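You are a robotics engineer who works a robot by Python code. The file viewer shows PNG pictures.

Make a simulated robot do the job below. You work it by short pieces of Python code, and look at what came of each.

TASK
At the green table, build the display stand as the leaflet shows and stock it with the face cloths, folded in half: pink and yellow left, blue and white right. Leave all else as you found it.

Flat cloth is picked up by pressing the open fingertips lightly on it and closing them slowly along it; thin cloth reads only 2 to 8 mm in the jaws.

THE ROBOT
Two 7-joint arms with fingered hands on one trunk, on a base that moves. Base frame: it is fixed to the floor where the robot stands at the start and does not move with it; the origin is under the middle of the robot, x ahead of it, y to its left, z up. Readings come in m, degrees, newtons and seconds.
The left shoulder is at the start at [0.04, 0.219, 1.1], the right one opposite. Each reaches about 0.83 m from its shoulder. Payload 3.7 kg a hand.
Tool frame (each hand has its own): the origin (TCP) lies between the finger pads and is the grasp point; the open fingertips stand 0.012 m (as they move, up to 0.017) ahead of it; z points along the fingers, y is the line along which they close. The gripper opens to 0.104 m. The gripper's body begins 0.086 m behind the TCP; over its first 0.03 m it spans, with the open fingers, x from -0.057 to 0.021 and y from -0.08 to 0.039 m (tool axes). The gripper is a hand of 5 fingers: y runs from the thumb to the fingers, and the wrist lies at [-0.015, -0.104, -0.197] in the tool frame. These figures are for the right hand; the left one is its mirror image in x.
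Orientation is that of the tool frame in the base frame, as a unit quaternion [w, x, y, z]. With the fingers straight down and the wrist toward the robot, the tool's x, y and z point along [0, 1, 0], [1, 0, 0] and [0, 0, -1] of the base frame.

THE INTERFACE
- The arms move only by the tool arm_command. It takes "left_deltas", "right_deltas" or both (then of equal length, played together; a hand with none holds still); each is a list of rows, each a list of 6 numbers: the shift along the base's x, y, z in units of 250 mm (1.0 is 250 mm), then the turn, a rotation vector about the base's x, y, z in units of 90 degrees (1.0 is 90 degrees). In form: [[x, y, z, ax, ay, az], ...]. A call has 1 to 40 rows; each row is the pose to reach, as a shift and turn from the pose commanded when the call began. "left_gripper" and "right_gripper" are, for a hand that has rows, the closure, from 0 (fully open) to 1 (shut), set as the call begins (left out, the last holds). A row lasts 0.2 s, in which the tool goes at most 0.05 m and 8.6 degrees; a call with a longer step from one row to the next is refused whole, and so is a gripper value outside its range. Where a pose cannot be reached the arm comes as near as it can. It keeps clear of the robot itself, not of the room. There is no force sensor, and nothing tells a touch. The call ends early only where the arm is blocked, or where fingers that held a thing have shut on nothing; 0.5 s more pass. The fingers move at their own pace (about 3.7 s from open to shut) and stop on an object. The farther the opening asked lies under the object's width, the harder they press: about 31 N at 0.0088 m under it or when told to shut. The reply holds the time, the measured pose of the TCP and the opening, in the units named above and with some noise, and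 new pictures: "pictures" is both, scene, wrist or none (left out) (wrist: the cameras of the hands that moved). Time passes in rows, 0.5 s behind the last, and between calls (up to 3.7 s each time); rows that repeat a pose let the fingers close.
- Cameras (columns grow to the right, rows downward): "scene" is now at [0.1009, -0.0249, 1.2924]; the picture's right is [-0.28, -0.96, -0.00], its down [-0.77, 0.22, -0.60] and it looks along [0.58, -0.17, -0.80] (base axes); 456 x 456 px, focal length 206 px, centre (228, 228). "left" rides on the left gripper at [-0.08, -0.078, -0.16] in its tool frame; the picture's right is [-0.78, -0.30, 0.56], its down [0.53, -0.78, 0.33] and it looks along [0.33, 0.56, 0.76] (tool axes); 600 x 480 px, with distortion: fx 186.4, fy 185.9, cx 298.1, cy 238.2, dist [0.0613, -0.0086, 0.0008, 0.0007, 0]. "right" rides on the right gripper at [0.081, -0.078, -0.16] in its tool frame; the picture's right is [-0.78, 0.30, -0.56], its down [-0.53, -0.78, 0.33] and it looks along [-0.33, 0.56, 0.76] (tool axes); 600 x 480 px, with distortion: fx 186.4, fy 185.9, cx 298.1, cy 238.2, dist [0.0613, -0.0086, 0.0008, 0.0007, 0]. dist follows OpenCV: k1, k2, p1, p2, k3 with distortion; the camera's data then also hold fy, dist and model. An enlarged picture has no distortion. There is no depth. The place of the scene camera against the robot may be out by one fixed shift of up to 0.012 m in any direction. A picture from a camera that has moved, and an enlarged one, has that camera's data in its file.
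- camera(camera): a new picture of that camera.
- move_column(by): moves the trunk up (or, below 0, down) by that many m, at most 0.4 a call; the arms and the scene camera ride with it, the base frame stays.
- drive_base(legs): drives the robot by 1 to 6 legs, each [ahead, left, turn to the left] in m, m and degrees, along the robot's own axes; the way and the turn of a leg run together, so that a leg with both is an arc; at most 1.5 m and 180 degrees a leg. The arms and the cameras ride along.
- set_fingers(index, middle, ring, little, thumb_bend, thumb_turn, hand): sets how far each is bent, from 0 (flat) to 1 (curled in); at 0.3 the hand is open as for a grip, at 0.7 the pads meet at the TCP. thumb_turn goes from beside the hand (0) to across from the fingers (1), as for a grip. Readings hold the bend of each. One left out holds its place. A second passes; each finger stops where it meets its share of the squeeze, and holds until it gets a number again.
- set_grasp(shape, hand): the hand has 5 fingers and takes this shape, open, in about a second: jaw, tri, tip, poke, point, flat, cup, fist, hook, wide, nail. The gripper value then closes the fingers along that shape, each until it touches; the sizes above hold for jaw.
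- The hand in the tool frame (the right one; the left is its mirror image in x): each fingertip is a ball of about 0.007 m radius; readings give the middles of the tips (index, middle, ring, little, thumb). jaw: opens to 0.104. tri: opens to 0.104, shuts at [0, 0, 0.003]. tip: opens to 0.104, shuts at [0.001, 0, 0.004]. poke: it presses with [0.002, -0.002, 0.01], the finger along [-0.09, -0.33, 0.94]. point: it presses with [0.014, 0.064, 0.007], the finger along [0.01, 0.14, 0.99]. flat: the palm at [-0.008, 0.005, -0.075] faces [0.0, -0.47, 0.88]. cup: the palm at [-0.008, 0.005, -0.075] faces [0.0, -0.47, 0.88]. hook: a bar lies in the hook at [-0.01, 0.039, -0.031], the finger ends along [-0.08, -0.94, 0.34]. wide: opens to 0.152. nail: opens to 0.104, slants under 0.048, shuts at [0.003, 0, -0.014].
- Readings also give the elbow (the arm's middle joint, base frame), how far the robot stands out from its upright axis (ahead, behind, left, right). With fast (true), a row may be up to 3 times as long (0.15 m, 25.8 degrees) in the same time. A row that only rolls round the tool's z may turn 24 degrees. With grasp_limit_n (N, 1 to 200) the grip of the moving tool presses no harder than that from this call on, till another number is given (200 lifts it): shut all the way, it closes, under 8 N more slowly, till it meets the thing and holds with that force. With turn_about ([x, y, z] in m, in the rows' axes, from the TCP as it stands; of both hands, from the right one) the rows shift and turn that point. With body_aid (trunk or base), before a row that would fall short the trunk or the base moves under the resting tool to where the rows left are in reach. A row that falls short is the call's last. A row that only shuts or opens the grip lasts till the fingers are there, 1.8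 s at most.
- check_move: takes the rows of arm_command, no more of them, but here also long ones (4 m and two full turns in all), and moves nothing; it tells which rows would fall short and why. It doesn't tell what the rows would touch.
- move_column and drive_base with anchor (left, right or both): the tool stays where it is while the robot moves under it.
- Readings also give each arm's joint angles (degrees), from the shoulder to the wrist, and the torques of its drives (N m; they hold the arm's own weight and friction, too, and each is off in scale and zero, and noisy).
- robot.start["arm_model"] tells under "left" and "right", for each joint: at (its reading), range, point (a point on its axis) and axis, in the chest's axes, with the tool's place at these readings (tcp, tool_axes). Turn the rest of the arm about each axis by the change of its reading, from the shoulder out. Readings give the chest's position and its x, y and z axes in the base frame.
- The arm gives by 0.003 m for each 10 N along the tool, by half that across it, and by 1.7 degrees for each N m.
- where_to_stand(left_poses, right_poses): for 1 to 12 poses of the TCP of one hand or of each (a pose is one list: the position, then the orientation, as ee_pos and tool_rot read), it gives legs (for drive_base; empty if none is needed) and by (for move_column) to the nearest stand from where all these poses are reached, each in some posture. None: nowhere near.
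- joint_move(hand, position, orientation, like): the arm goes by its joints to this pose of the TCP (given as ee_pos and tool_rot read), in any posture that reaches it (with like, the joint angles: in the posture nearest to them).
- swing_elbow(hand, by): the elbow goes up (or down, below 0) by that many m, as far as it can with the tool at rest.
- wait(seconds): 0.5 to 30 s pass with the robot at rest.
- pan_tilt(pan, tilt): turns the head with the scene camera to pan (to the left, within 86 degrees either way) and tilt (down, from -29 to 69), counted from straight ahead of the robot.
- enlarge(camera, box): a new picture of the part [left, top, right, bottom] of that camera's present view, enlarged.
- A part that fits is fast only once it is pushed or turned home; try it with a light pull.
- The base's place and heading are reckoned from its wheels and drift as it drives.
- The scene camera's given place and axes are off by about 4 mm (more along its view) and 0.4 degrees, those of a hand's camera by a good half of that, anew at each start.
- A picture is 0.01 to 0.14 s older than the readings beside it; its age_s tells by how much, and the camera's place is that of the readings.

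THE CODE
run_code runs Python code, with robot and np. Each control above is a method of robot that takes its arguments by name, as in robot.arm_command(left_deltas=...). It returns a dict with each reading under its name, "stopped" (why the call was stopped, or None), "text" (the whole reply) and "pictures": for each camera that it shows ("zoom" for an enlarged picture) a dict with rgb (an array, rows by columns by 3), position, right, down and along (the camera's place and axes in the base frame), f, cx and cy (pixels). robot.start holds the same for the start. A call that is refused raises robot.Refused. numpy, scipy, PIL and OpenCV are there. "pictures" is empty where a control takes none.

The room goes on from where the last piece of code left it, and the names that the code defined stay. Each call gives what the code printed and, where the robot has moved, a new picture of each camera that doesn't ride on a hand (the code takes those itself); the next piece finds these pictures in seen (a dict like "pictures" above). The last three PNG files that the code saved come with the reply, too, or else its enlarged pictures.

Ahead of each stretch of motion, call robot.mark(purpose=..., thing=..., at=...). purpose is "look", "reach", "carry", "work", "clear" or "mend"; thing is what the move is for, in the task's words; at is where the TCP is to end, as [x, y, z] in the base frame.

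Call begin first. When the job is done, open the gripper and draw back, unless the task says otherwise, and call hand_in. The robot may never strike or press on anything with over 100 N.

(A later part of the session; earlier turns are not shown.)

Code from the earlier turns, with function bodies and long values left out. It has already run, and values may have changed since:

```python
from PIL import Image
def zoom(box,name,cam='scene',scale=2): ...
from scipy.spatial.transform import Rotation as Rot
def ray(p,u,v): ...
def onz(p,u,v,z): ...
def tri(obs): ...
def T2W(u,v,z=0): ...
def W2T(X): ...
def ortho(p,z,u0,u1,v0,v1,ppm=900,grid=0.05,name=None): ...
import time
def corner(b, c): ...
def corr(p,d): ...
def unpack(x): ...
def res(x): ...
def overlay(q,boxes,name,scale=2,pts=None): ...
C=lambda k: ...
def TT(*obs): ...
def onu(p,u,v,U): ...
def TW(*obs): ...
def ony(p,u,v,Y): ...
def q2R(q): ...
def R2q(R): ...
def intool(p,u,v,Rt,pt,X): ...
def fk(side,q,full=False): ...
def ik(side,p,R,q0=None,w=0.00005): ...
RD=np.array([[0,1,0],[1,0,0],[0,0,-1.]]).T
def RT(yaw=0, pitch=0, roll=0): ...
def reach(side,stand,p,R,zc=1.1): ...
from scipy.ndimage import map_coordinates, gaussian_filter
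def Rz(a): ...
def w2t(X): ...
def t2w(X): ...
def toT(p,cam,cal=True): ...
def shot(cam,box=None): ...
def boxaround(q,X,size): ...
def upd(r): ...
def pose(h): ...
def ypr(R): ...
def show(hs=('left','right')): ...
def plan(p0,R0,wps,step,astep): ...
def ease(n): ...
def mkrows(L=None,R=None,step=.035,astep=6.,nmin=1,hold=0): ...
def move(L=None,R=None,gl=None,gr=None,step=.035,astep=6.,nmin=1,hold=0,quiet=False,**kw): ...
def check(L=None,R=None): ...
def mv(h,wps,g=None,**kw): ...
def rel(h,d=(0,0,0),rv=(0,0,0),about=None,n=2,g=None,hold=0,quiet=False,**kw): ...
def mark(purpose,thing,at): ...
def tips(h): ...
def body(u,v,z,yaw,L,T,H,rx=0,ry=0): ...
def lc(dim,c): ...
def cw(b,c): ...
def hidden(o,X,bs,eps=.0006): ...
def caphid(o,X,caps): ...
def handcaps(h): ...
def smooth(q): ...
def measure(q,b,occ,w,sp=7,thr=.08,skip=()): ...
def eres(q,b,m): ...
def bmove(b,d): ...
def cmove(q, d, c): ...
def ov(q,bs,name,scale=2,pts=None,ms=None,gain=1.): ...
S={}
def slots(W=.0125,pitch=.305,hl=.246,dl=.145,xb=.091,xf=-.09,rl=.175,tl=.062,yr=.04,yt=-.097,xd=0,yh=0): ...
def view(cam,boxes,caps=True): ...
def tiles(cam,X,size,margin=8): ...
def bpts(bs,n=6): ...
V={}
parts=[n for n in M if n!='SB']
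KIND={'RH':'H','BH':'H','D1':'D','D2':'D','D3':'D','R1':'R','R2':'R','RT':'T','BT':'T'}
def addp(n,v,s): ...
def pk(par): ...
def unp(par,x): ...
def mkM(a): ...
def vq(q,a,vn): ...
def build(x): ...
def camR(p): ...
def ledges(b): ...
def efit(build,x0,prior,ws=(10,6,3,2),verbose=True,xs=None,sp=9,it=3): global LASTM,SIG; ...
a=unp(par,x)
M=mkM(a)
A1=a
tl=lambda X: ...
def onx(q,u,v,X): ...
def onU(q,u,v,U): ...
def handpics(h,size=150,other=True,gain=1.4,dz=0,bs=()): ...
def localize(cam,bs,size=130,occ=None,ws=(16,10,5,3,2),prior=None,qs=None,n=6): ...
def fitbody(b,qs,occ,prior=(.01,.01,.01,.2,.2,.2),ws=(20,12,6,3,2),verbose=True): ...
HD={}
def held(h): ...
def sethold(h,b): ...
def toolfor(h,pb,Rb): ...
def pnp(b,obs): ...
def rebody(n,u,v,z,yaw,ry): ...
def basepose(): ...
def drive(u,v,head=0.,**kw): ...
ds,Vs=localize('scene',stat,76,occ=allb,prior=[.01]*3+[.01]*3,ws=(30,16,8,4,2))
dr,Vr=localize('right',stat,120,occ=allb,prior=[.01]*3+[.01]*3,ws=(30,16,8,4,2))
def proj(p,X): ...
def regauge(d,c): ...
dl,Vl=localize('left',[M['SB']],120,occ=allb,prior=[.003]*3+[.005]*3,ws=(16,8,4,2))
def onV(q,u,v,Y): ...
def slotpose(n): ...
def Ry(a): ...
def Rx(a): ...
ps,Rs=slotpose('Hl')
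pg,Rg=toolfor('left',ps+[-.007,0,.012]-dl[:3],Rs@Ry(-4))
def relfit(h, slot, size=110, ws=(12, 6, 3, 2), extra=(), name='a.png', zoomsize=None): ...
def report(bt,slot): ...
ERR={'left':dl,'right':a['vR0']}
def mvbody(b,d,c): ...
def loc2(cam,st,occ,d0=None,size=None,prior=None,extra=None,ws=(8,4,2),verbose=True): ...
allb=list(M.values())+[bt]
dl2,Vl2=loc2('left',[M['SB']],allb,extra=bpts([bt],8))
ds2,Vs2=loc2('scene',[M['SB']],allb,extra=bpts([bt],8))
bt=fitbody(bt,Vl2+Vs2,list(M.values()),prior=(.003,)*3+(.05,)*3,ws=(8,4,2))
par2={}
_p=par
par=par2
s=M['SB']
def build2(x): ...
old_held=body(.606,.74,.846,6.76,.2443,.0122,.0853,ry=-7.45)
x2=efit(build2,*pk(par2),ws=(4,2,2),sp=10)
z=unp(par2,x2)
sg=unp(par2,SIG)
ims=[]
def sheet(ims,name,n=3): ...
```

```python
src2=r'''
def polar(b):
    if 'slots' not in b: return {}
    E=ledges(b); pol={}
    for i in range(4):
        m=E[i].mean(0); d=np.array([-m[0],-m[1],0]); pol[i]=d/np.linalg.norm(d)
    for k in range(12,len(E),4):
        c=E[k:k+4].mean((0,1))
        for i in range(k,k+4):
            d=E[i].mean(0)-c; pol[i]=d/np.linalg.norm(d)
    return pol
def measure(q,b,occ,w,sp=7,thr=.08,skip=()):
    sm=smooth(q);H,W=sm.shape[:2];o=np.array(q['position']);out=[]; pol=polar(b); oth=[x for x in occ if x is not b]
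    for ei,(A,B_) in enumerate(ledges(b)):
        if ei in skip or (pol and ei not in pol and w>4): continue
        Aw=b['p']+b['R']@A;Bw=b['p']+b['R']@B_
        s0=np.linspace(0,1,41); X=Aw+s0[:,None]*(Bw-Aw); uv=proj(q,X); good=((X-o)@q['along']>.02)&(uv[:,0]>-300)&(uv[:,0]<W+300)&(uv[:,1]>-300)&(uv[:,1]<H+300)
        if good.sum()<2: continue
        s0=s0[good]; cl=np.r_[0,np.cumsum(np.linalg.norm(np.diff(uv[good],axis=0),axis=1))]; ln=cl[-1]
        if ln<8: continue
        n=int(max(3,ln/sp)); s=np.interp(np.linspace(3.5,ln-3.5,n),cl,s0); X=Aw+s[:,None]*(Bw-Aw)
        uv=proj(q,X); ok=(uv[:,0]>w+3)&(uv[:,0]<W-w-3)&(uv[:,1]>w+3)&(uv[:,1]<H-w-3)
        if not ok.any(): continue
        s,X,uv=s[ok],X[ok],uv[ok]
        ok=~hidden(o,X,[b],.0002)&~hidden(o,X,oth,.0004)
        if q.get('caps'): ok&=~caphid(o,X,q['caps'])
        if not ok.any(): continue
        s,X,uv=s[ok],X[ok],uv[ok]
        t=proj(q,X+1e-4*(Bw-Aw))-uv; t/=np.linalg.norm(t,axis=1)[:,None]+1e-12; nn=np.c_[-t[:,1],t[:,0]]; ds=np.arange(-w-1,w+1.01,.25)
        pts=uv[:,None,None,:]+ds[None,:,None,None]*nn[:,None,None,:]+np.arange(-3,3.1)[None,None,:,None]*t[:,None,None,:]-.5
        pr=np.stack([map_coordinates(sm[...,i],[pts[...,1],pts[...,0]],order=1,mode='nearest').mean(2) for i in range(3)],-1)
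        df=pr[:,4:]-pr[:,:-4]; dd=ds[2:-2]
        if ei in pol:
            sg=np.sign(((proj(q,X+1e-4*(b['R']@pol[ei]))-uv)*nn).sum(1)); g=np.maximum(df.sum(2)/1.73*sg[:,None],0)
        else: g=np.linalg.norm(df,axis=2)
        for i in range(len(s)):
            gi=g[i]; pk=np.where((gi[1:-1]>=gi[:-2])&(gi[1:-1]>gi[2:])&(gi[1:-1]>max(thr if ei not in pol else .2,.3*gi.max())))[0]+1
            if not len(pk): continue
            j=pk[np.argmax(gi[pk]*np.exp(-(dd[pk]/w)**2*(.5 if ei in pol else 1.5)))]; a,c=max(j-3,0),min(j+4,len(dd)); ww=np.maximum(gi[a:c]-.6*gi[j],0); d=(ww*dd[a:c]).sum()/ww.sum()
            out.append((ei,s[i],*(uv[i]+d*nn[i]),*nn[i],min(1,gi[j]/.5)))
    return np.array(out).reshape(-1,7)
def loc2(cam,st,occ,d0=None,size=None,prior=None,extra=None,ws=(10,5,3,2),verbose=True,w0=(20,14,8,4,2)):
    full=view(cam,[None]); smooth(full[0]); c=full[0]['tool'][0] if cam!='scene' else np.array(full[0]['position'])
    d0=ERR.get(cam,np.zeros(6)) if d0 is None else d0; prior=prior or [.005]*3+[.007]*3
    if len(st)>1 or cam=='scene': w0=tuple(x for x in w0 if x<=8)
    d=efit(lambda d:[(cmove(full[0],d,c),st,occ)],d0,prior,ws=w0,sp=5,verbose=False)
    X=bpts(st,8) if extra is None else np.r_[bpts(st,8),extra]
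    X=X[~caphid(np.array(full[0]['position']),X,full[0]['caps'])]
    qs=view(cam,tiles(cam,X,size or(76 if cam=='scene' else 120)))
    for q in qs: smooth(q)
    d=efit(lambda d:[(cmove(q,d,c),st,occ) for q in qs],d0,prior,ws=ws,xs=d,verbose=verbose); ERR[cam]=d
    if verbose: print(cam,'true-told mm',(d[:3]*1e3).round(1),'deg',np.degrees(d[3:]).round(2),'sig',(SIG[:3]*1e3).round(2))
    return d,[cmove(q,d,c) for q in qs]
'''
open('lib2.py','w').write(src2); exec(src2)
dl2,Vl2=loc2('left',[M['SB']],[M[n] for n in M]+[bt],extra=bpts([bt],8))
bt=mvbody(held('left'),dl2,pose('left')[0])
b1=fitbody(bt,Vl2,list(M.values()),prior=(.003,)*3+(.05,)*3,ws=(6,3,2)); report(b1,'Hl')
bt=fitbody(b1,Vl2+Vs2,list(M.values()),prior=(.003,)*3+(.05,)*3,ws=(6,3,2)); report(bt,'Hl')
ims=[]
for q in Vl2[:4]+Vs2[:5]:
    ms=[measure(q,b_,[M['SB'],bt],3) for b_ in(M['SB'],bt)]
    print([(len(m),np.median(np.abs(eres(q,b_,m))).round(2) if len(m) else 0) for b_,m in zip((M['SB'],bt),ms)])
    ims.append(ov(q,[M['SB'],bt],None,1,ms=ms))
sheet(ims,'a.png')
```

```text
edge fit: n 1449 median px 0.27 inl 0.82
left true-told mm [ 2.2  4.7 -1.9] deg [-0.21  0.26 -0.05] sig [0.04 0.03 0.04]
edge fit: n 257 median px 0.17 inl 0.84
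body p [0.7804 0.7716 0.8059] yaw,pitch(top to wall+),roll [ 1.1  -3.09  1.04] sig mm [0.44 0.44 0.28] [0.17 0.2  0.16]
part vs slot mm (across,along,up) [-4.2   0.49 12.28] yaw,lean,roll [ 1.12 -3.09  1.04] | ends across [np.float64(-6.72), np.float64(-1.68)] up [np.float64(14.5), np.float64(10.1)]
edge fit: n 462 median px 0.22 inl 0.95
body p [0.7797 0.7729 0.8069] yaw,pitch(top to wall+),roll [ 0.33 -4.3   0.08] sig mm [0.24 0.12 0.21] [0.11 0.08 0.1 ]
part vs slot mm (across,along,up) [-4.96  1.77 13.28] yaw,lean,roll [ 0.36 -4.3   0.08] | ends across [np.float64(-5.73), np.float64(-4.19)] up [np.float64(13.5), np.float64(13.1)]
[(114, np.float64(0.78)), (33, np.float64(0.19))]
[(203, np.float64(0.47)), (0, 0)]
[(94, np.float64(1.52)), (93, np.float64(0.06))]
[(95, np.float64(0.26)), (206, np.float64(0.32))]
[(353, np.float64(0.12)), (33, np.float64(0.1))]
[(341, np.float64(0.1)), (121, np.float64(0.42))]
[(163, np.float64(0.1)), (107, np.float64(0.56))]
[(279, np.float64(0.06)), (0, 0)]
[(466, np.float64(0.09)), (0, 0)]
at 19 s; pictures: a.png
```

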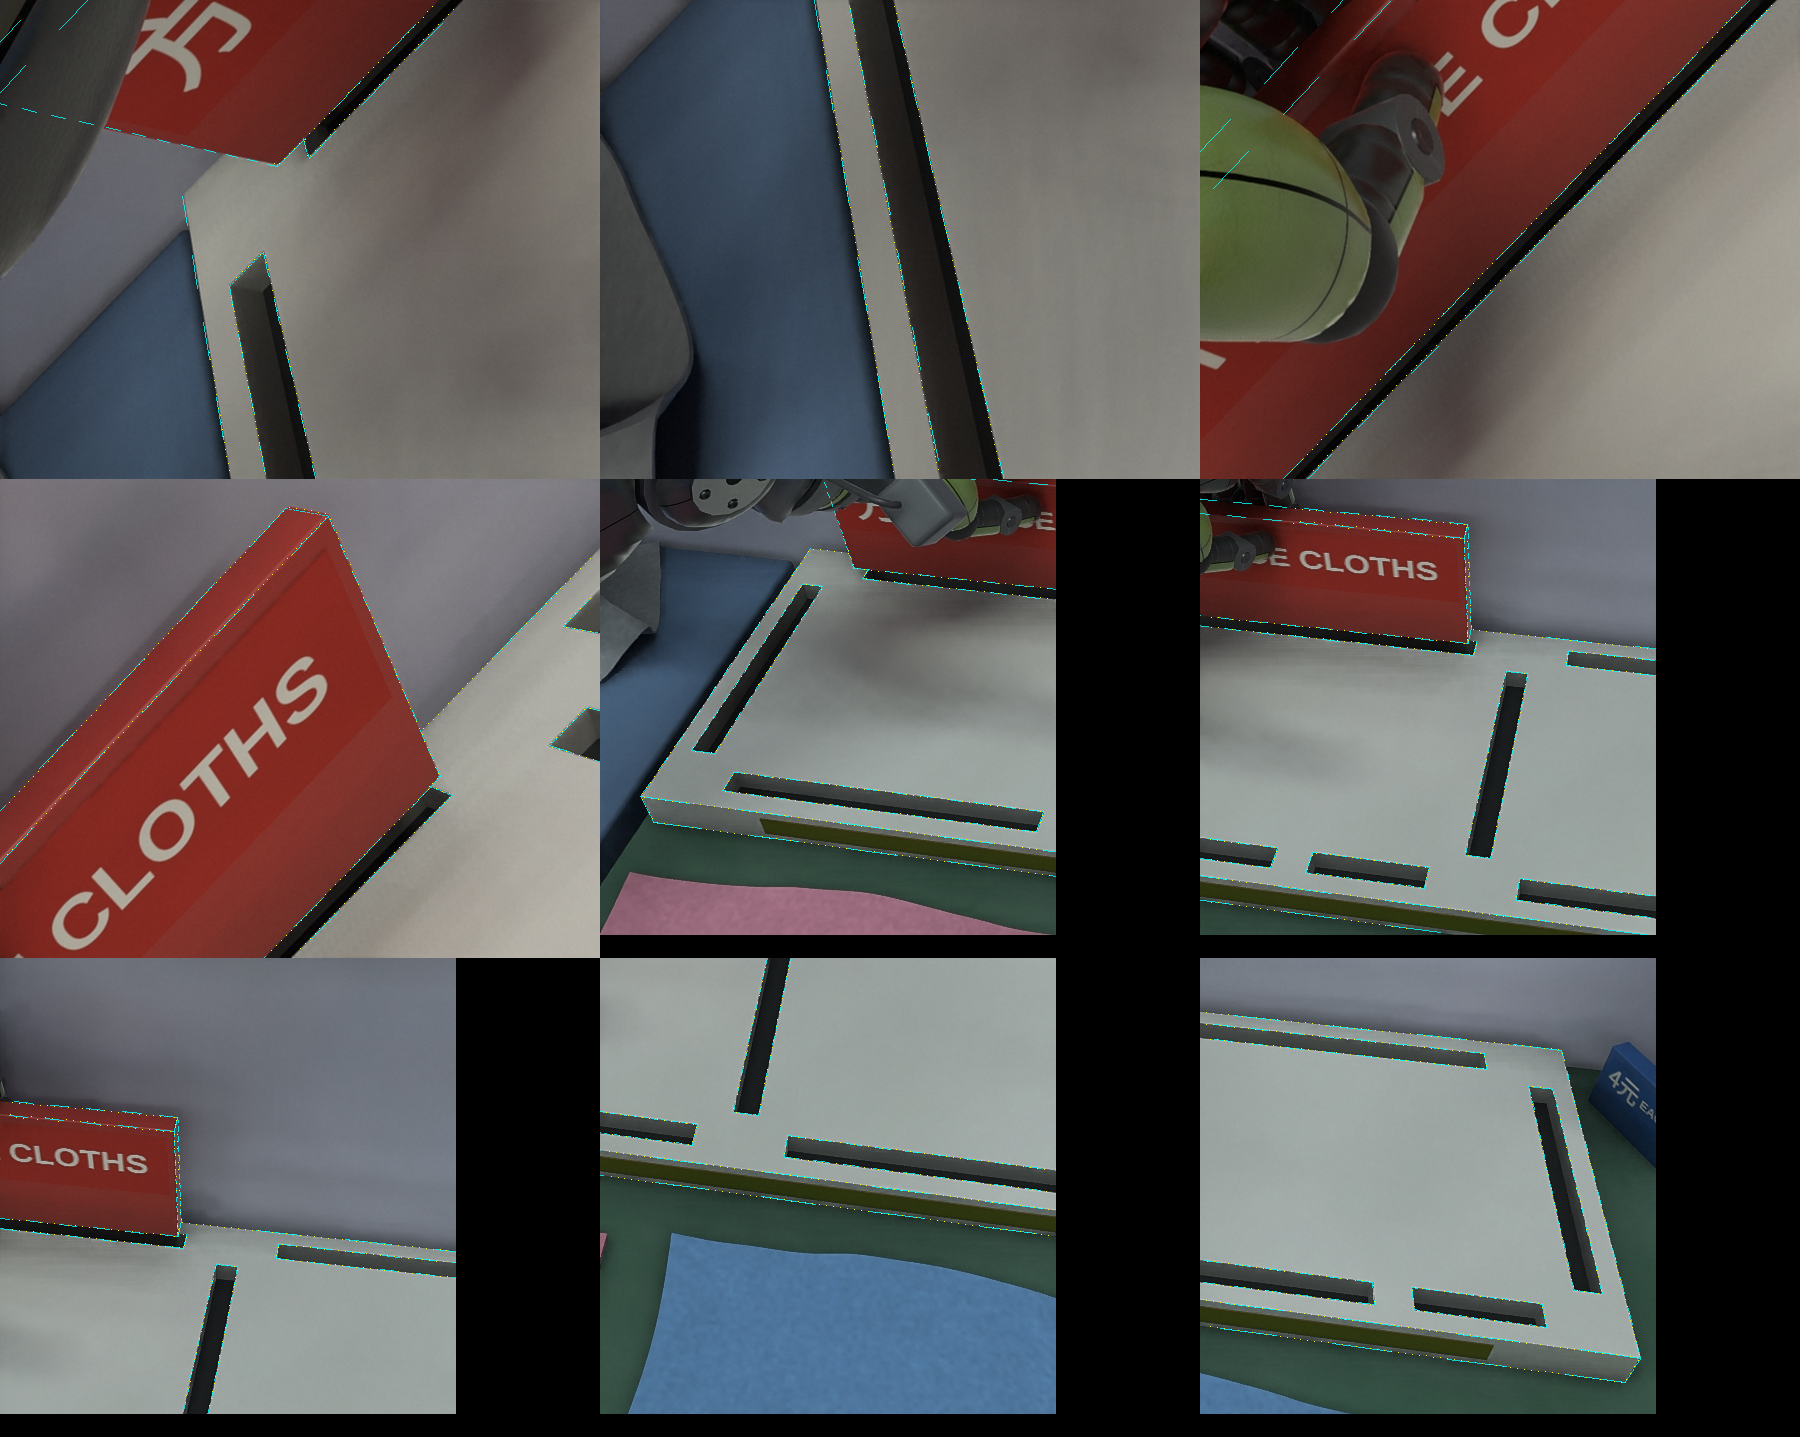

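```python
src3=r'''
def enorm(b):
    if 'N' not in b:
        E=ledges(b); N=np.zeros_like(E); h=b['dim'][2]/2
        for i in range(len(E)):
            if i<12:
                m=E[i].mean(0)-[0,0,h]; ax=np.argsort(-np.abs(E[i,1]-E[i,0]))[1:]
                for j,k in enumerate(ax): N[i,j,k]=np.sign(m[k])
            else:
                k=12+(i-12)//4*4; d=E[k:k+4].mean((0,1))-E[i].mean(0); N[i,0]=[0,0,1]; N[i,1]=d/np.linalg.norm(d)
        b['N']=N
    return b['N']
_NB=enorm(body(0,0,0,0,1,1,1)); _NS=enorm(dict(M['SB']))
def enorm(b): return _NS if 'slots' in b else _NB
RAD={'part':.0008,'SB':.0005}
def epts(q,b,ei,s):
    E=ledges(b)[ei]; N=enorm(b)[ei]; X=E[:,0]+s[:,None]*(E[:,1]-E[:,0]); r=b.get('r',RAD['SB' if 'slots' in b else 'part'])
    v=b['R'].T@(np.array(q['position'])-b['p'])-X; a=(v*N[:,0]).sum(1); c=(v*N[:,1]).sum(1); nr=np.hypot(a,c)+1e-12
    m1=np.where(a*c<0,np.abs(c)/nr,.7071); m2=np.where(a*c<0,np.abs(a)/nr,.7071)
    return (X+r*((m1-1)[:,None]*N[:,0]+(m2-1)[:,None]*N[:,1]))@b['R'].T+b['p']
def eres(q,b,m):
    if not len(m): return np.zeros(0)
    return ((proj(q,epts(q,b,m[:,0].astype(int),m[:,1]))-m[:,2:4])*m[:,4:6]).sum(1)*m[:,6]
def smooth(q):
    if 'sm2' not in q: q['sm2']=np.stack([gaussian_filter(np.asarray(q['rgb'][...,i],np.float32),.7) for i in range(3)],-1)/16
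    return q['sm2']
'''
open('lib3.py','w').write(src3); exec(src3)
V['Vl2']=Vl2
for vn in V:
    for q in V[vn]: q.pop('sm',None); smooth(q)
par=dict(_p); 
for n in par: par[n]=(A1[n].copy(),par[n][1]) if n[0] not in 'cv' else par[n]
addp('sl',z['sl'],[.001,1e-6]+[.002]*8); addp('r',[.0008,.0005],.0005); addp('hb',np.zeros(6),[.002]*3+[.02]*3)
BV=('Vl','Vl2','Vs','Vs2','Vr')
for n in BV: addp(n,np.zeros(6),[.003]*3+[.006]*3)
sb0=M['SB']
def build3(x):
    z=unp(par,x); m=mkM(z)
    for n in m: m[n]['r']=z['r'][int(n=='SB')]
    ml=list(m.values()); out=[(vq(q,z,vn),ml,ml) for vn in('L0','R0','L1','S1') for q in V[vn]]
    sb=dict(m['SB'],p=sb0['p'],R=sb0['R']); hb=bmove(dict(p=bt['p'],R=bt['R'],dim=m['RH']['dim'],r=z['r'][0]),z['hb'])
    for n in BV:
        for q in V[n]:
            two=n[-1]=='2'; out.append((cmove(q,z[n],np.array(q['position'])),[sb,hb] if two else [sb],[sb,hb] if two else [sb,old_held]))
    return out
x0,pr=pk(par); xs=np.concatenate([A1[n] if n[0] in 'cv' else par[n][0] for n in par]); t=time.time()
x=efit(build3,x0,pr,ws=(3,2),xs=xs,sp=14); a3=unp(par,x); sg=unp(par,SIG); print(time.time()-t)
for n in a3:
    if n not in parts: print(n,(a3[n]*1e3).round(2),(sg[n]*1e3).round(2))
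```

```text
edge fit: n 12992 median px 0.17 inl 0.97
14.708881378173828
zt [771.46] [1.73]
T [12.45] [0.1]
dimH [244.67  85.73] [0.23 0.15]
dimD [142.76  54.99] [0.17 0.13]
dimR [173.43  33.8 ] [0.21 0.14]
dimT [61.09 44.86] [0.18 0.15]
SB [694.99 619.62 -61.95 643.34 214.6   21.9 ] [  2.01   1.29 166.27   0.13   0.13   0.11]
sl [ 13.33 304.15 246.22 144.18  90.   -89.85 174.67  62.46  40.83 -96.98] [0.11 0.   0.2  0.2  0.04 0.05 0.15 0.15 0.07 0.07]
cl [-2.06  0.06 -1.69 -2.72  2.65 -0.35] [1.5  1.45 1.54 2.73 2.55 2.98]
cr [-0.27  0.13  4.03  2.18  8.95  2.62] [1.62 1.57 1.63 3.23 3.11 3.41]
vL0 [ 0.47  1.42  1.36 -0.05  2.26 -0.31] [1.25 1.25 1.29 2.47 2.45 2.56]
vL1 [-0.03 -1.37 -0.78 -1.87  1.03 -0.71] [1.24 1.24 1.29 2.47 2.45 2.56]
vR0 [ 0.21 -0.28 -0.52  0.3  -1.33  1.49] [1.58 1.58 1.66 3.09 3.09 3.31]
vS1 [-3.84  0.07 -0.02 -1.32 -2.58 -1.06] [1.28 1.91 1.76 0.51 0.64 2.87]
r [0.56 0.26] [0.19 0.18]
hb [-0.35  0.16  0.2   0.85 -4.9   1.41] [0.26 0.19 0.29 2.18 2.3  2.03]
Vl [-0.25  0.2  -0.13 -0.24 -0.68 -0.16] [0.14 0.15 0.16 0.27 0.48 0.21]
Vl2 [-0.57 -0.42 -0.17  0.87 -1.98  1.53] [0.2  0.12 0.12 0.3  0.83 0.24]
Vs [-0.75 -0.55 -0.6   0.43 -1.4   0.52] [0.38 0.99 0.63 1.08 0.89 0.86]
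Vs2 [-0.62  0.18 -0.18 -0.21 -0.84 -0.13] [0.35 0.53 0.4  0.54 0.71 0.46]
Vr [-0.49  0.14  0.3  -0.53 -0.51 -0.34] [0.24 0.33 0.28 0.62 0.52 0.46]
at 19 s; pictures: none, as the robot has not moved
```

```python
RAD.update(part=.00056,SB=.00026); zt=.7716
M['SB']=dict(p=sb0['p'],R=sb0['R'],dim=np.array([.2146,.64334,.0219]),slots=slots(*a3['sl']))
DIM={k:np.array([.0124,*a3['dim'+k]]) for k in 'HDRT'}
def redim(b,k): return dict(p=b['p'],R=b['R'],dim=DIM[k].copy())
for n in M:
    if n!='SB': M[n]=redim(M[n],KIND[n])
HD['left']=redim(HD['left'],'H')
def look(h,slot=None,cams=None,st=('SB',),name='a.png',pic=True,ws=(8,4,2),pr=(.003,)*3+(.05,)*3):
    cams=cams or [h,'scene']; occ=list(M.values()); c=pose(h)[0]; bt=mvbody(held(h),ERR[h],c); allq=[]; o='left' if h=='right' else 'right'
    oth=[mvbody(held(o),ERR[o],pose(o)[0])] if o in HD else []
    for cam in cams:
        d,qs=loc2(cam,[M[n] for n in st],occ+[bt]+oth,extra=bpts([bt],8),verbose=False); allq+=qs
        if cam==h:
            bt=mvbody(held(h),d,c); print('hand err',(d[:3]*1e3).round(1),np.degrees(d[3:]).round(2))
            bt=fitbody(bt,qs,occ+oth,prior=pr,ws=(16,)+ws,verbose=False)
    bt=fitbody(bt,allq,occ+oth,prior=pr,ws=ws,verbose=False)
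    rs=np.concatenate([eres(q,bt,m[0]) for q,m in zip(allq,LASTM)]); print('part fit n',len(rs),'med',np.median(np.abs(rs)).round(2),'inl',(np.abs(rs)<1).mean().round(2),'sig',(SIG[:3]*1e3).round(2))
    d=ERR[h]; Rd=Rot.from_rotvec(d[3:]).as_matrix(); sethold(h,dict(bt,p=c+Rd.T@(bt['p']-c-d[:3]),R=Rd.T@bt['R']))
    print('in hand',(HD[h]['p']*1e3).round(1),Rot.from_matrix(RD@HD[h]['R']).as_euler('ZYX',degrees=True).round(2))
    if slot: report(bt,slot)
    if pic:
        ims=[]
        for cam in cams:
            q=shot(cam); uv=proj(q,bpts([bt])); uv=uv[uv[:,0]>-1000]; sz=np.clip(max(np.ptp(uv[:,0]),np.ptp(uv[:,1])*(1 if cam=='scene' else 1.25))*1.25,76 if cam=='scene' else 100,400)
            z=shot(cam,boxaround(q,bpts([bt]),sz)); z=cmove(z,ERR[cam],z['tool'][0] if cam!='scene' else np.array(z['position'])); ims.append(ov(z,occ+[bt],None,1.3,gain=1.3))
        sheet(ims,name,len(ims))
    global BT_; BT_=bt
    return bt
def report(bt,slot):
    ps,Rs=slotpose(slot)
    if (Rs.T@bt['R'])[0,0]<0: Rs=Rs@Rz(180)
    e=Rs.T@(bt['p']-ps); ends=[Rs.T@(bt['p']+s*bt['R'][:,1]*bt['dim'][1]/2-ps) for s in(1,-1)]
    print('part vs slot mm (across,along,up)',(e*1e3).round(2),'yaw,lean,roll',Rot.from_matrix(Rs.T@bt['R']).as_euler('ZYX',degrees=True).round(2),'| ends across',[float(round(x[0]*1e3,2)) for x in ends],'up',[float(round(x[2]*1e3,1)) for x in ends])
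def goto(h,bt,slot,up,lean=0,roll=0,across=0,along=0,n=3,**kw):
    ps,Rs=slotpose(slot)
    if (Rs.T@bt['R'])[0,0]<0: Rs=Rs@Rz(180)
    rv=np.degrees(Rot.from_matrix(Rs@Ry(lean)@Rx(roll)@bt['R'].T).as_rotvec()); d=ps+Rs@np.array([across,along,up])-bt['p']
    print('shift mm',(d*1e3).round(2),'turn',rv.round(2)); return rel(h,d,rv,about=bt['p']-ERR[h][:3],n=n,**kw)
bt=look('left','Hl',pic=False)
mark('carry','red header',pose('left')[0]+[.005,0,-.01])
goto('left',bt,'Hl',.003,lean=-3.5)
bt=look('left','Hl')
```

```text
hand err [ 1.8  4.6 -1.8] [-0.16  0.15  0.04]
part fit n 490 med 0.2 inl 0.94 sig [0.23 0.12 0.2 ]
in hand [ 4.  12.8 65.3] [20.75 11.05  6.18]
part vs slot mm (across,along,up) [-5.5   1.88 13.32] yaw,lean,roll [ 0.43 -4.56  0.11] | ends across [-6.44, -4.56] up [13.6, 13.1]
shift mm [  5.5   -1.89 -10.32] turn [-0.12  1.06 -0.44]
left T [0.7536 0.774  0.8575] ypr [-20.3   15.92  -0.94] w 0.0106 q [63.6, 45.9, -63.1, 81.6, 61.0, -42.0, 13.7] elbow [0.35 0.97 1.  ]
hand err [ 1.7  4.4 -1.7] [ 0.14 -0.31  0.06]
part fit n 505 med 0.4 inl 0.86 sig [0.46 0.16 0.41]
in hand [ 3.3  9.6 64.3] [21.24 13.78  6.57]
part vs slot mm (across,along,up) [-3.23  0.24  2.94] yaw,lean,roll [ 0.13 -1.1   0.15] | ends across [-3.52, -2.94] up [3.3, 2.6]
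at 20 s; pictures: scene, a.png
```

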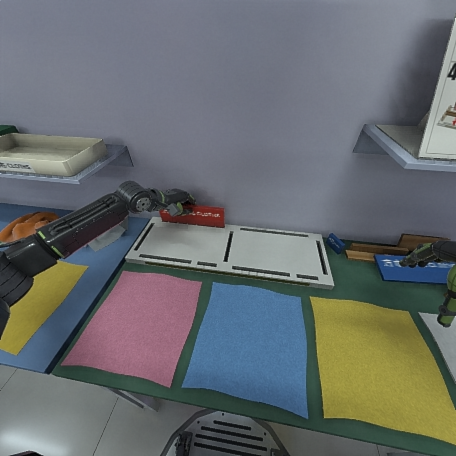

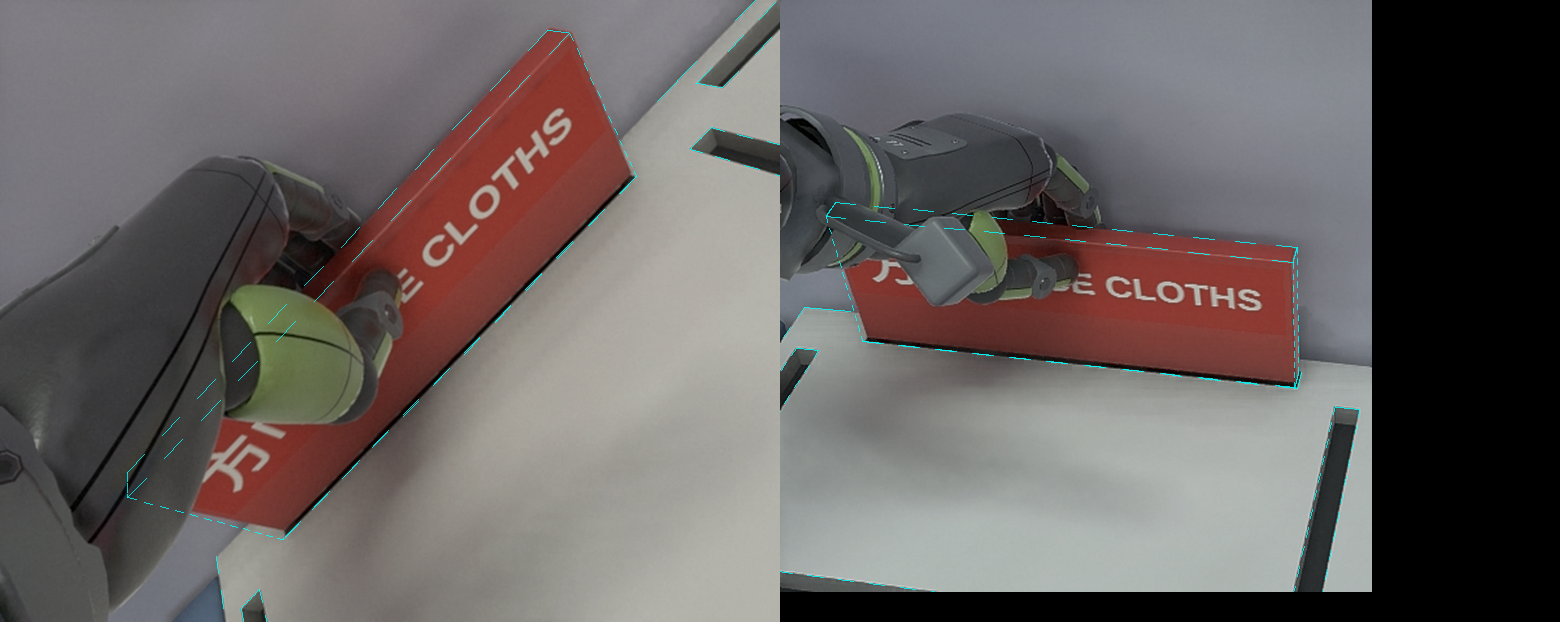

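```python
s2=open('lib2.py').read(); s2=s2[s2.index('def measure'):s2.index('def loc2')]
s2=s2.replace("""        else: g=np.linalg.norm(df,axis=2)
""","""        else:
            g=np.linalg.norm(df,axis=2); wt=None
            if 'col' in b:
                Nn=enorm(b)[ei]@b['R'].T; va=(o-X)@Nn[0]; vb=(o-X)@Nn[1]; sil=va*vb<0
                sg=np.sign(((proj(q,X+1e-4*(Nn[0]+Nn[1]))-uv)*nn).sum(1))
                pb=pr*q.get('wb',WB[q['cam']]); lk=(pb@COL[b['col']])/(pb.mean(2)+1.2); ii=np.arange(2,len(ds)-2)
                lo=lk[:,np.clip(ii-8,0,None)]; hi=lk[:,np.clip(ii+8,None,len(ds)-1)]; th=LK[b['col']]
                inn=np.where(sg[:,None]>0,lo,hi); outr=np.where(sg[:,None]>0,hi,lo)
                wt=np.where(sil[:,None],np.clip((inn-outr)/th,.02,1)*np.clip(inn/th,.02,1),np.clip(np.minimum(inn,outr)/th,.02,1))
""").replace("        if ei in pol:\n","        wt=None\n        if ei in pol:\n")
s2=s2.replace("gi=g[i]; pk=np.where((gi[1:-1]>=gi[:-2])&(gi[1:-1]>gi[2:])&(gi[1:-1]>max(thr if ei not in pol else .2,.3*gi.max())))[0]+1",
 "gi=g[i]; gw=gi if wt is None else np.minimum(gi,1.5)*wt[i]; pk=np.where((gi[1:-1]>=gi[:-2])&(gi[1:-1]>gi[2:])&(gw[1:-1]>max(thr if ei not in pol else .2,.3*gw.max())))[0]+1")
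s2=s2.replace("np.argmax(gi[pk]*np.exp","np.argmax(gw[pk]*np.exp").replace("min(1,gi[j]/.5)","min(1,gw[j]/.5)")
open('lib4.py','w').write(s2); exec(s2)
COL={'red':np.array([1,-.5,-.5]),'blue':np.array([-1,0,1.]),'wood':np.array([1,0,-1.])}; LK={'red':.4,'blue':.4,'wood':.25}
WB={}
for cam in('left','right','scene'):
    q=shot(cam); uv=proj(q,[[.70,.47,.7935]])[0].astype(int); m=np.asarray(q['rgb'])[uv[1]-3:uv[1]+4,uv[0]-3:uv[0]+4].reshape(-1,3).mean(0); WB[cam]=m.mean()/m; print(cam,uv,m)
for n in M:
    if n!='SB': M[n]['col']={'BH':'blue','BT':'blue','RT':'red'}.get(n,'wood')
HD['left'].update(col='red',p=np.array([.004,.0128,.0653]),R=RD@Rot.from_euler('ZYX',[20.75,11.05,6.18],degrees=True).as_matrix())
bt=look('left','Hl')
```

```text
code41:21: RuntimeWarning: Mean of empty slice.
  q=shot(cam); uv=proj(q,[[.70,.47,.7935]])[0].astype(int); m=np.asarray(q['rgb'])[uv[1]-3:uv[1]+4,uv[0]-3:uv[0]+4].reshape(-1,3).mean(0); WB[cam]=m.mean()/m; print(cam,uv,m)
numpy/_core/_methods.py:136: RuntimeWarning: invalid value encountered in divide
  ret = um.true_divide(
left [624  89] [nan nan nan]
right [179 130] [153.1429 184.6735 191.7143]
scene [273 249] [158.6735 168.0612 165.2041]
hand err [ 1.7  4.4 -1.7] [ 0.14 -0.31  0.06]
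Traceback (most recent call last):
  File "code40", line 16, in look
    bt=fitbody(bt,qs,occ+oth,prior=pr,ws=(16,)+ws,verbose=False)
  File "code28", line 8, in fitbody
    n=bm(efit(build,np.zeros(6),prior,ws=ws,verbose=verbose))
         ~~~~^^^^^^^^^^^^^^^^^^^^^^^^^^^^^^^^^^^^^^^^^^^^^^^
  File "code23", line 20, in efit
    r0=f(y); J=np.stack([(f(y+1e-3*e)-r0)/1e-3 for e in np.eye(len(y))],1); sg=max(.4,w/4); dy=np.zeros(len(y))
  File "code23", line 19, in <lambda>
    f=lambda y:np.concatenate([eres(q,b,m) for (q,bs,occ),mm in zip(build(x0+y*prior),ms) for b,m in zip(bs,mm) if len(m)])
               ~~~~~~~~~~~~~~^^^^^^^^^^^^^^^^^^^^^^^^^^^^^^^^^^^^^^^^^^^^^^^^^^^^^^^^^^^^^^^^^^^^^^^^^^^^^^^^^^^^^^^^^^^^^^
ValueError: need at least one array to concatenate
at 20 s; pictures: 322_zoom.png, 323_zoom.png, 324_zoom.png
```

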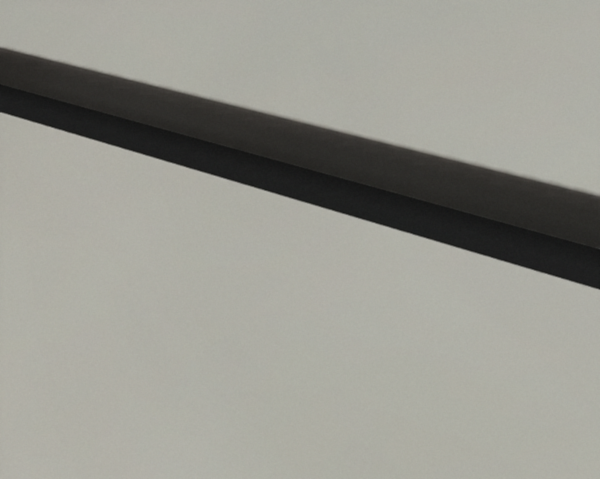

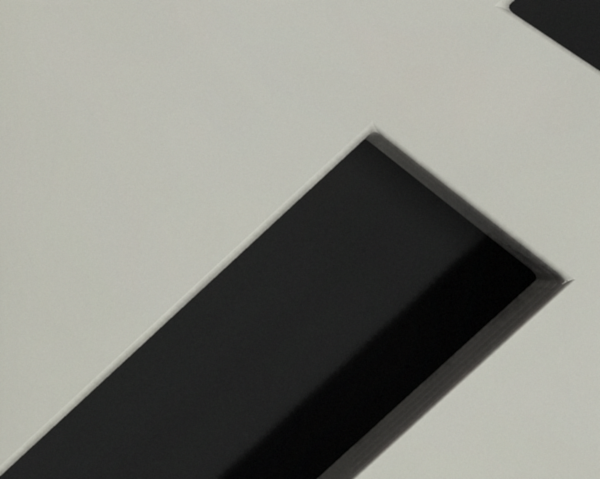

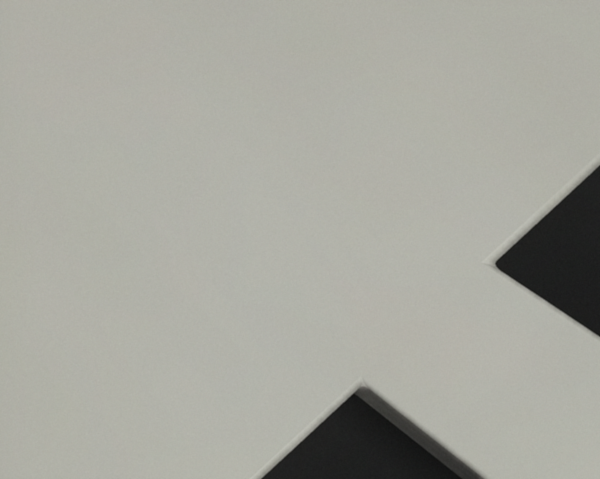

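```python
q=shot('left'); m=np.asarray(q['rgb'])[300:310,480:490].reshape(-1,3).mean(0); WB['left']=m.mean()/m; print(m)
bt=look('left','Hl')
```

```text
[174.96 173.83 165.61]
hand err [ 1.7  4.4 -1.7] [ 0.14 -0.31  0.06]
part fit n 492 med 0.22 inl 0.94 sig [0.24 0.12 0.21]
in hand [ 3.9 12.7 64.9] [20.74 11.16  6.15]
part vs slot mm (across,along,up) [-0.08 -0.32  3.18] yaw,lean,roll [-0.06 -3.77 -0.15] | ends across [0.07, -0.24] up [2.9, 3.5]
at 20 s; pictures: a.png
```

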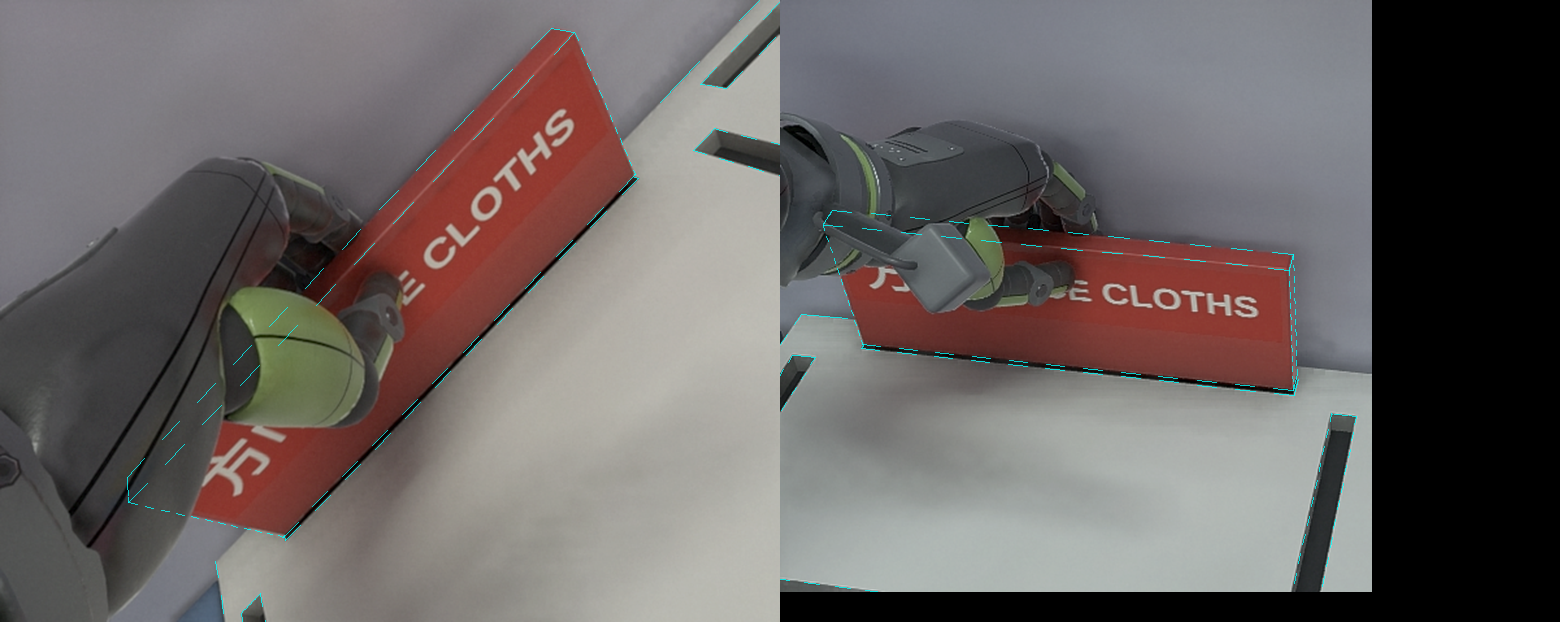

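```python
mark('work','red header',pose('left')[0]+[.001,0,-.009])
goto('left',bt,'Hl',-.006,lean=-2.8,across=.0001,n=4)
print(S['left_joint torques'],S['left_fingertips'])
bt=look('left','Hl')
# slot depth from the floor edge of the middle slot
q=shot('scene'); z=shot('scene',boxaround(q,[slotpose('Dm')[0]],76)); z=cmove(z,ERR['scene'],np.array(z['position']))
ps,Rs=slotpose('Dm'); ov(z,[],'b.png',pts=[ps+[.072,s_*.0066,-d_] for d_ in(0,.01,.015,.02) for s_ in(1,-1)],gain=1.8,scale=3)
```

```text
shift mm [ 0.18  0.32 -9.18] turn [0.15 0.96 0.07]
left T [0.755  0.7733 0.8491] ypr [-20.35  15.1   -1.03] w 0.0106 q [63.4, 45.1, -63.4, 80.2, 61.2, -42.0, 13.1] elbow [0.35 0.97 1.  ]
[16.79, 3.81, 7.73, 2.85, 0.13, 1.32, 0.11] [[-0.005, 0.0358, 0.0042], [0.0117, 0.0292, 0.004], [0.0281, 0.024, 0.0001], [0.0429, 0.0349, -0.0123], [-0.0084, 0.0158, -0.0108]]
hand err [ 1.5  4.6 -1.9] [-0.16 -0.04  0.07]
part fit n 251 med 0.22 inl 0.92 sig [0.79 0.32 0.48]
in hand [ 1.7  4.5 59.7] [25.51 14.18 10.09]
part vs slot mm (across,along,up) [-9.35  0.31 -2.95] yaw,lean,roll [4.14 0.87 2.58] | ends across [-18.09, -0.62] up [2.6, -8.5]
at 21 s; pictures: scene, a.png, b.png
```

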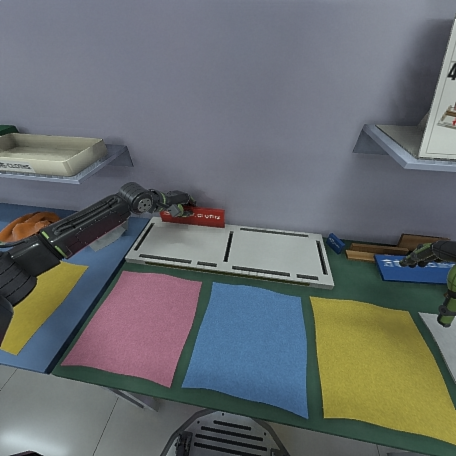

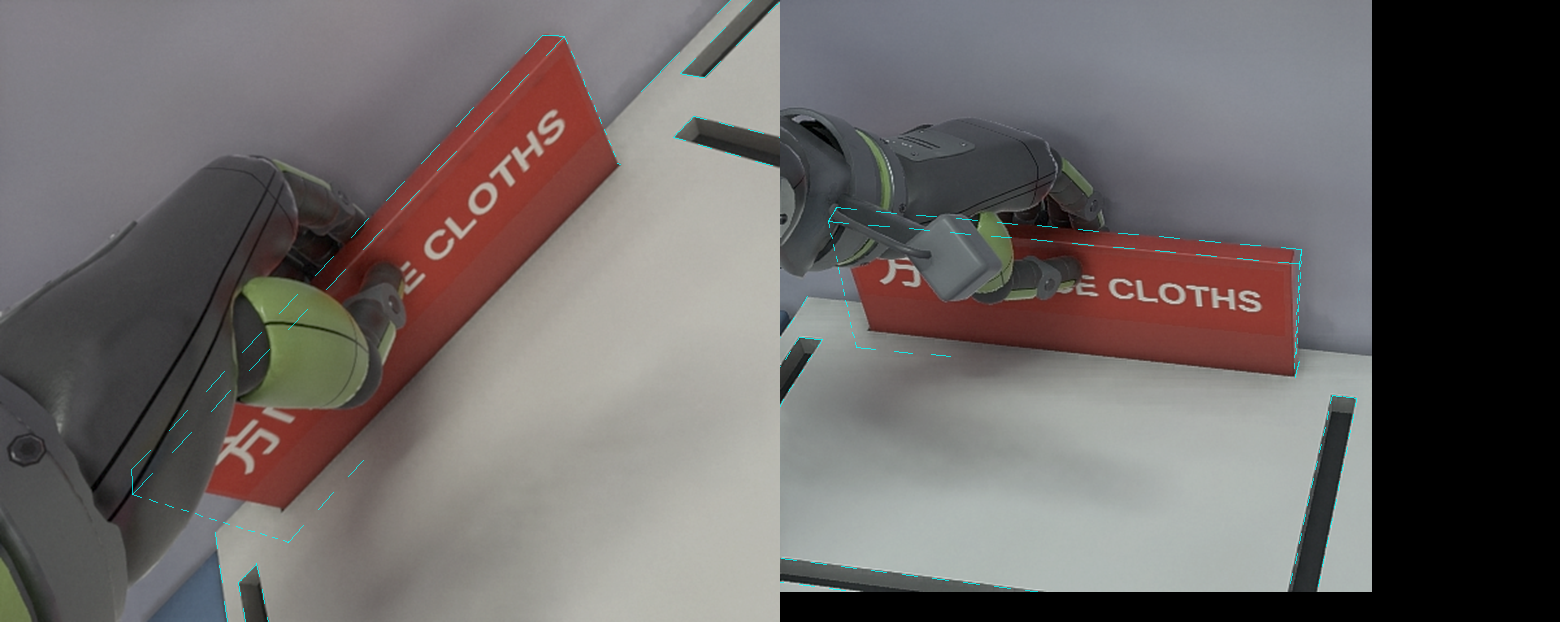

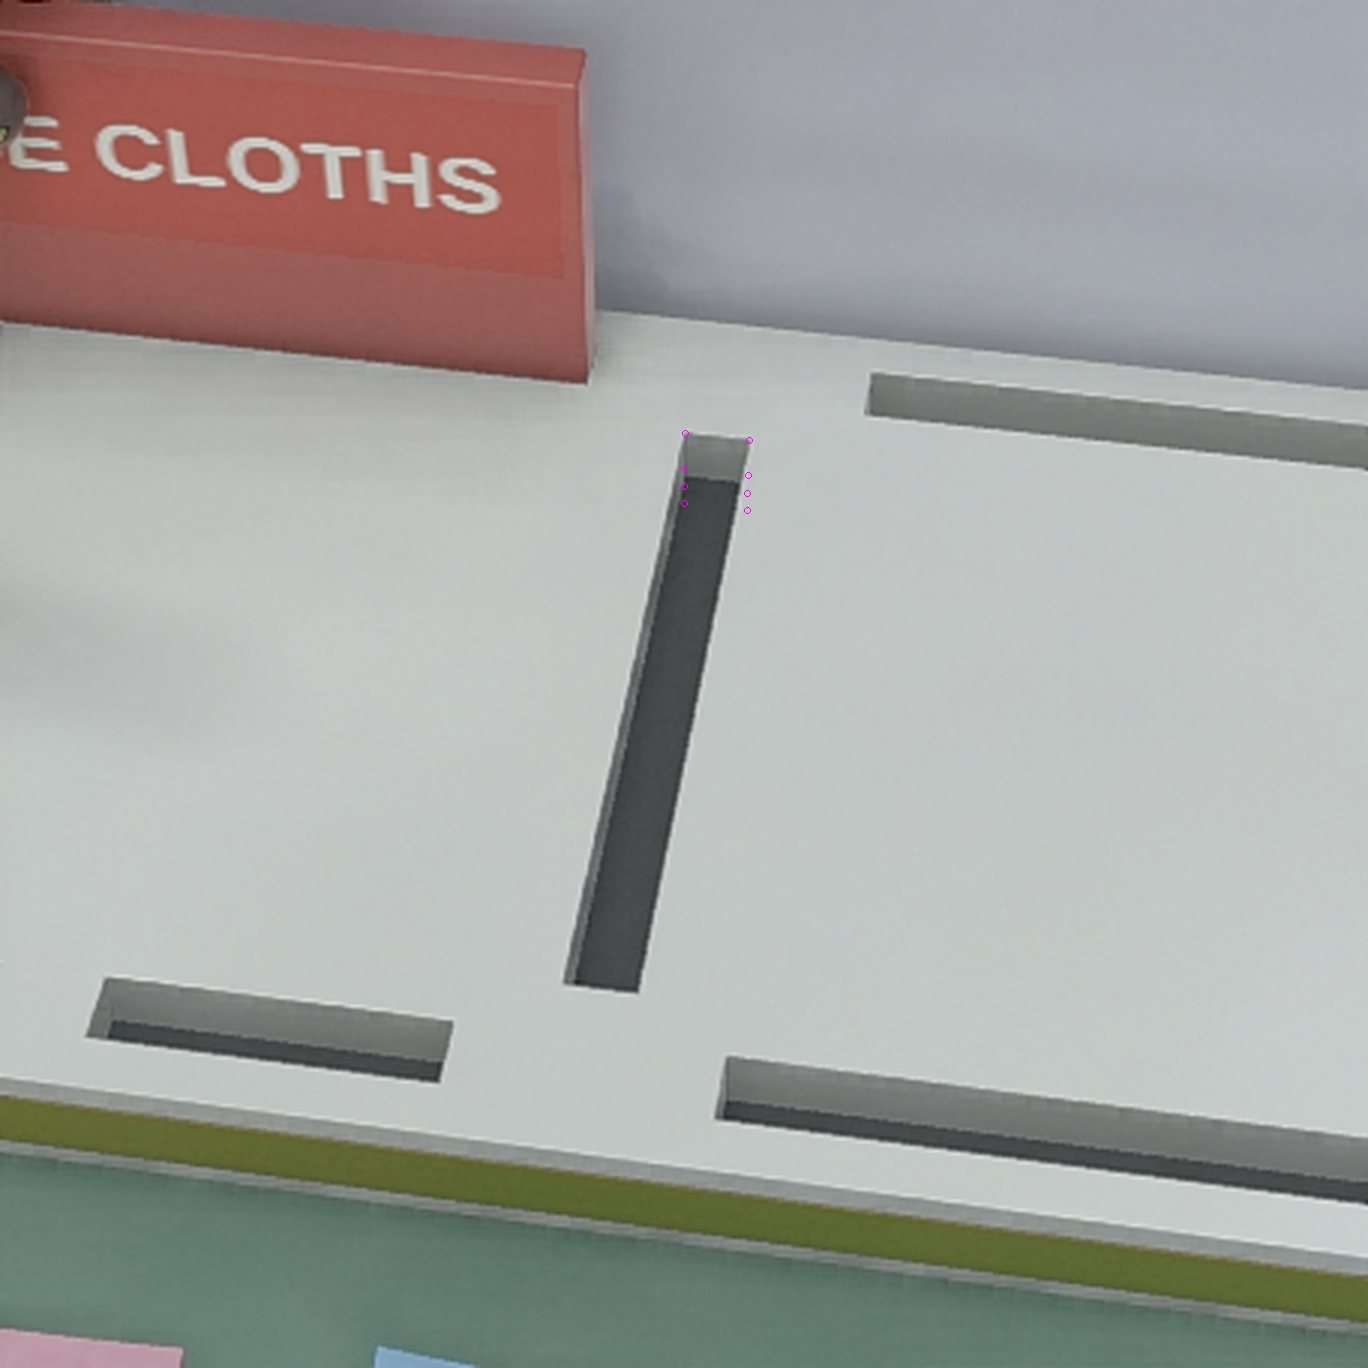

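```python
DEP=.012
def inslot(b0,slot,cams,up0=-DEP,st=('SB',),name='a.png',ws=(8,4,2),skipn=None):
    ps,Rs=slotpose(slot); mk=lambda x:dict(b0,p=ps+Rs@np.array([x[0],x[1],x[2]]),R=Rs@Ry(x[3])@Rx(x[4]))
    occ=[M[n] for n in M if n!=skipn]; x0=np.array([0,0,up0,0,0.]); allq=[]
    for cam in cams: allq+=loc2(cam,[M[n] for n in st],occ+[mk(x0)],extra=bpts([mk(x0)],8),verbose=False)[1]
    def build(x):
        n=mk(x); return [(q,[n],occ+[n]) for q in allq]
    x=efit(build,x0,[.0004,.0005,.004,3,1.5],ws=ws); b=mk(x); report(b,slot); print('sig up mm',(SIG[2]*1e3).round(2)); ims=[]
    for cam in cams:
        q=shot(cam); uv=proj(q,bpts([b])); uv=uv[uv[:,0]>-1000]; sz=np.clip(max(np.ptp(uv[:,0]),np.ptp(uv[:,1])*(1 if cam=='scene' else 1.25))*1.25,76 if cam=='scene' else 100,400)
        z=shot(cam,boxaround(q,bpts([b]),sz)); z=cmove(z,ERR[cam],z['tool'][0] if cam!='scene' else np.array(z['position'])); ims.append(ov(z,occ+[b],None,1.3,gain=1.3))
    sheet(ims,name,len(ims)); return b
HD['left'].update(p=np.array([.0039,.0127,.0649]),R=RD@Rot.from_euler('ZYX',[20.74,11.16,6.15],degrees=True).as_matrix())
bt=inslot(HD['left'],'Hl',['left','scene'],up0=-.0055,name='b.png')
goto('left',bt,'Hl',-.0135,lean=-1.8,n=4)
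print(S['left_joint torques'],S['left_fingertips'])
bt=inslot(HD['left'],'Hl',['left','scene'])
```

```text
edge fit: n 234 median px 0.49 inl 0.88
part vs slot mm (across,along,up) [ 0.08 -0.16 -5.27] yaw,lean,roll [-0.   -2.37  0.34] | ends across [0.05, 0.11] up [-4.5, -6.0]
sig up mm 0.22
shift mm [-0.08  0.16 -8.23] turn [-0.34  0.57 -0.01]
left T [0.7557 0.7739 0.8435] ypr [-20.33  14.74  -1.23] w 0.0109 q [63.1, 44.6, -63.5, 79.0, 62.0, -41.7, 12.0] elbow [0.35 0.97 1.  ]
[15.38, 3.47, 6.22, 1.86, 0.0, 0.93, 0.07] [[-0.005, 0.0358, 0.0042], [0.0117, 0.0292, 0.004], [0.0276, 0.0251, 0.0007], [0.0429, 0.0349, -0.0123], [-0.0102, 0.0158, -0.0114]]
edge fit: n 188 median px 0.14 inl 0.93
part vs slot mm (across,along,up) [ -0.34  -0.08 -14.16] yaw,lean,roll [ 0.    1.19 -0.06] | ends across [-0.34, -0.34] up [-14.3, -14.0]
sig up mm 0.31
at 22 s; pictures: scene, b.png, a.png
```

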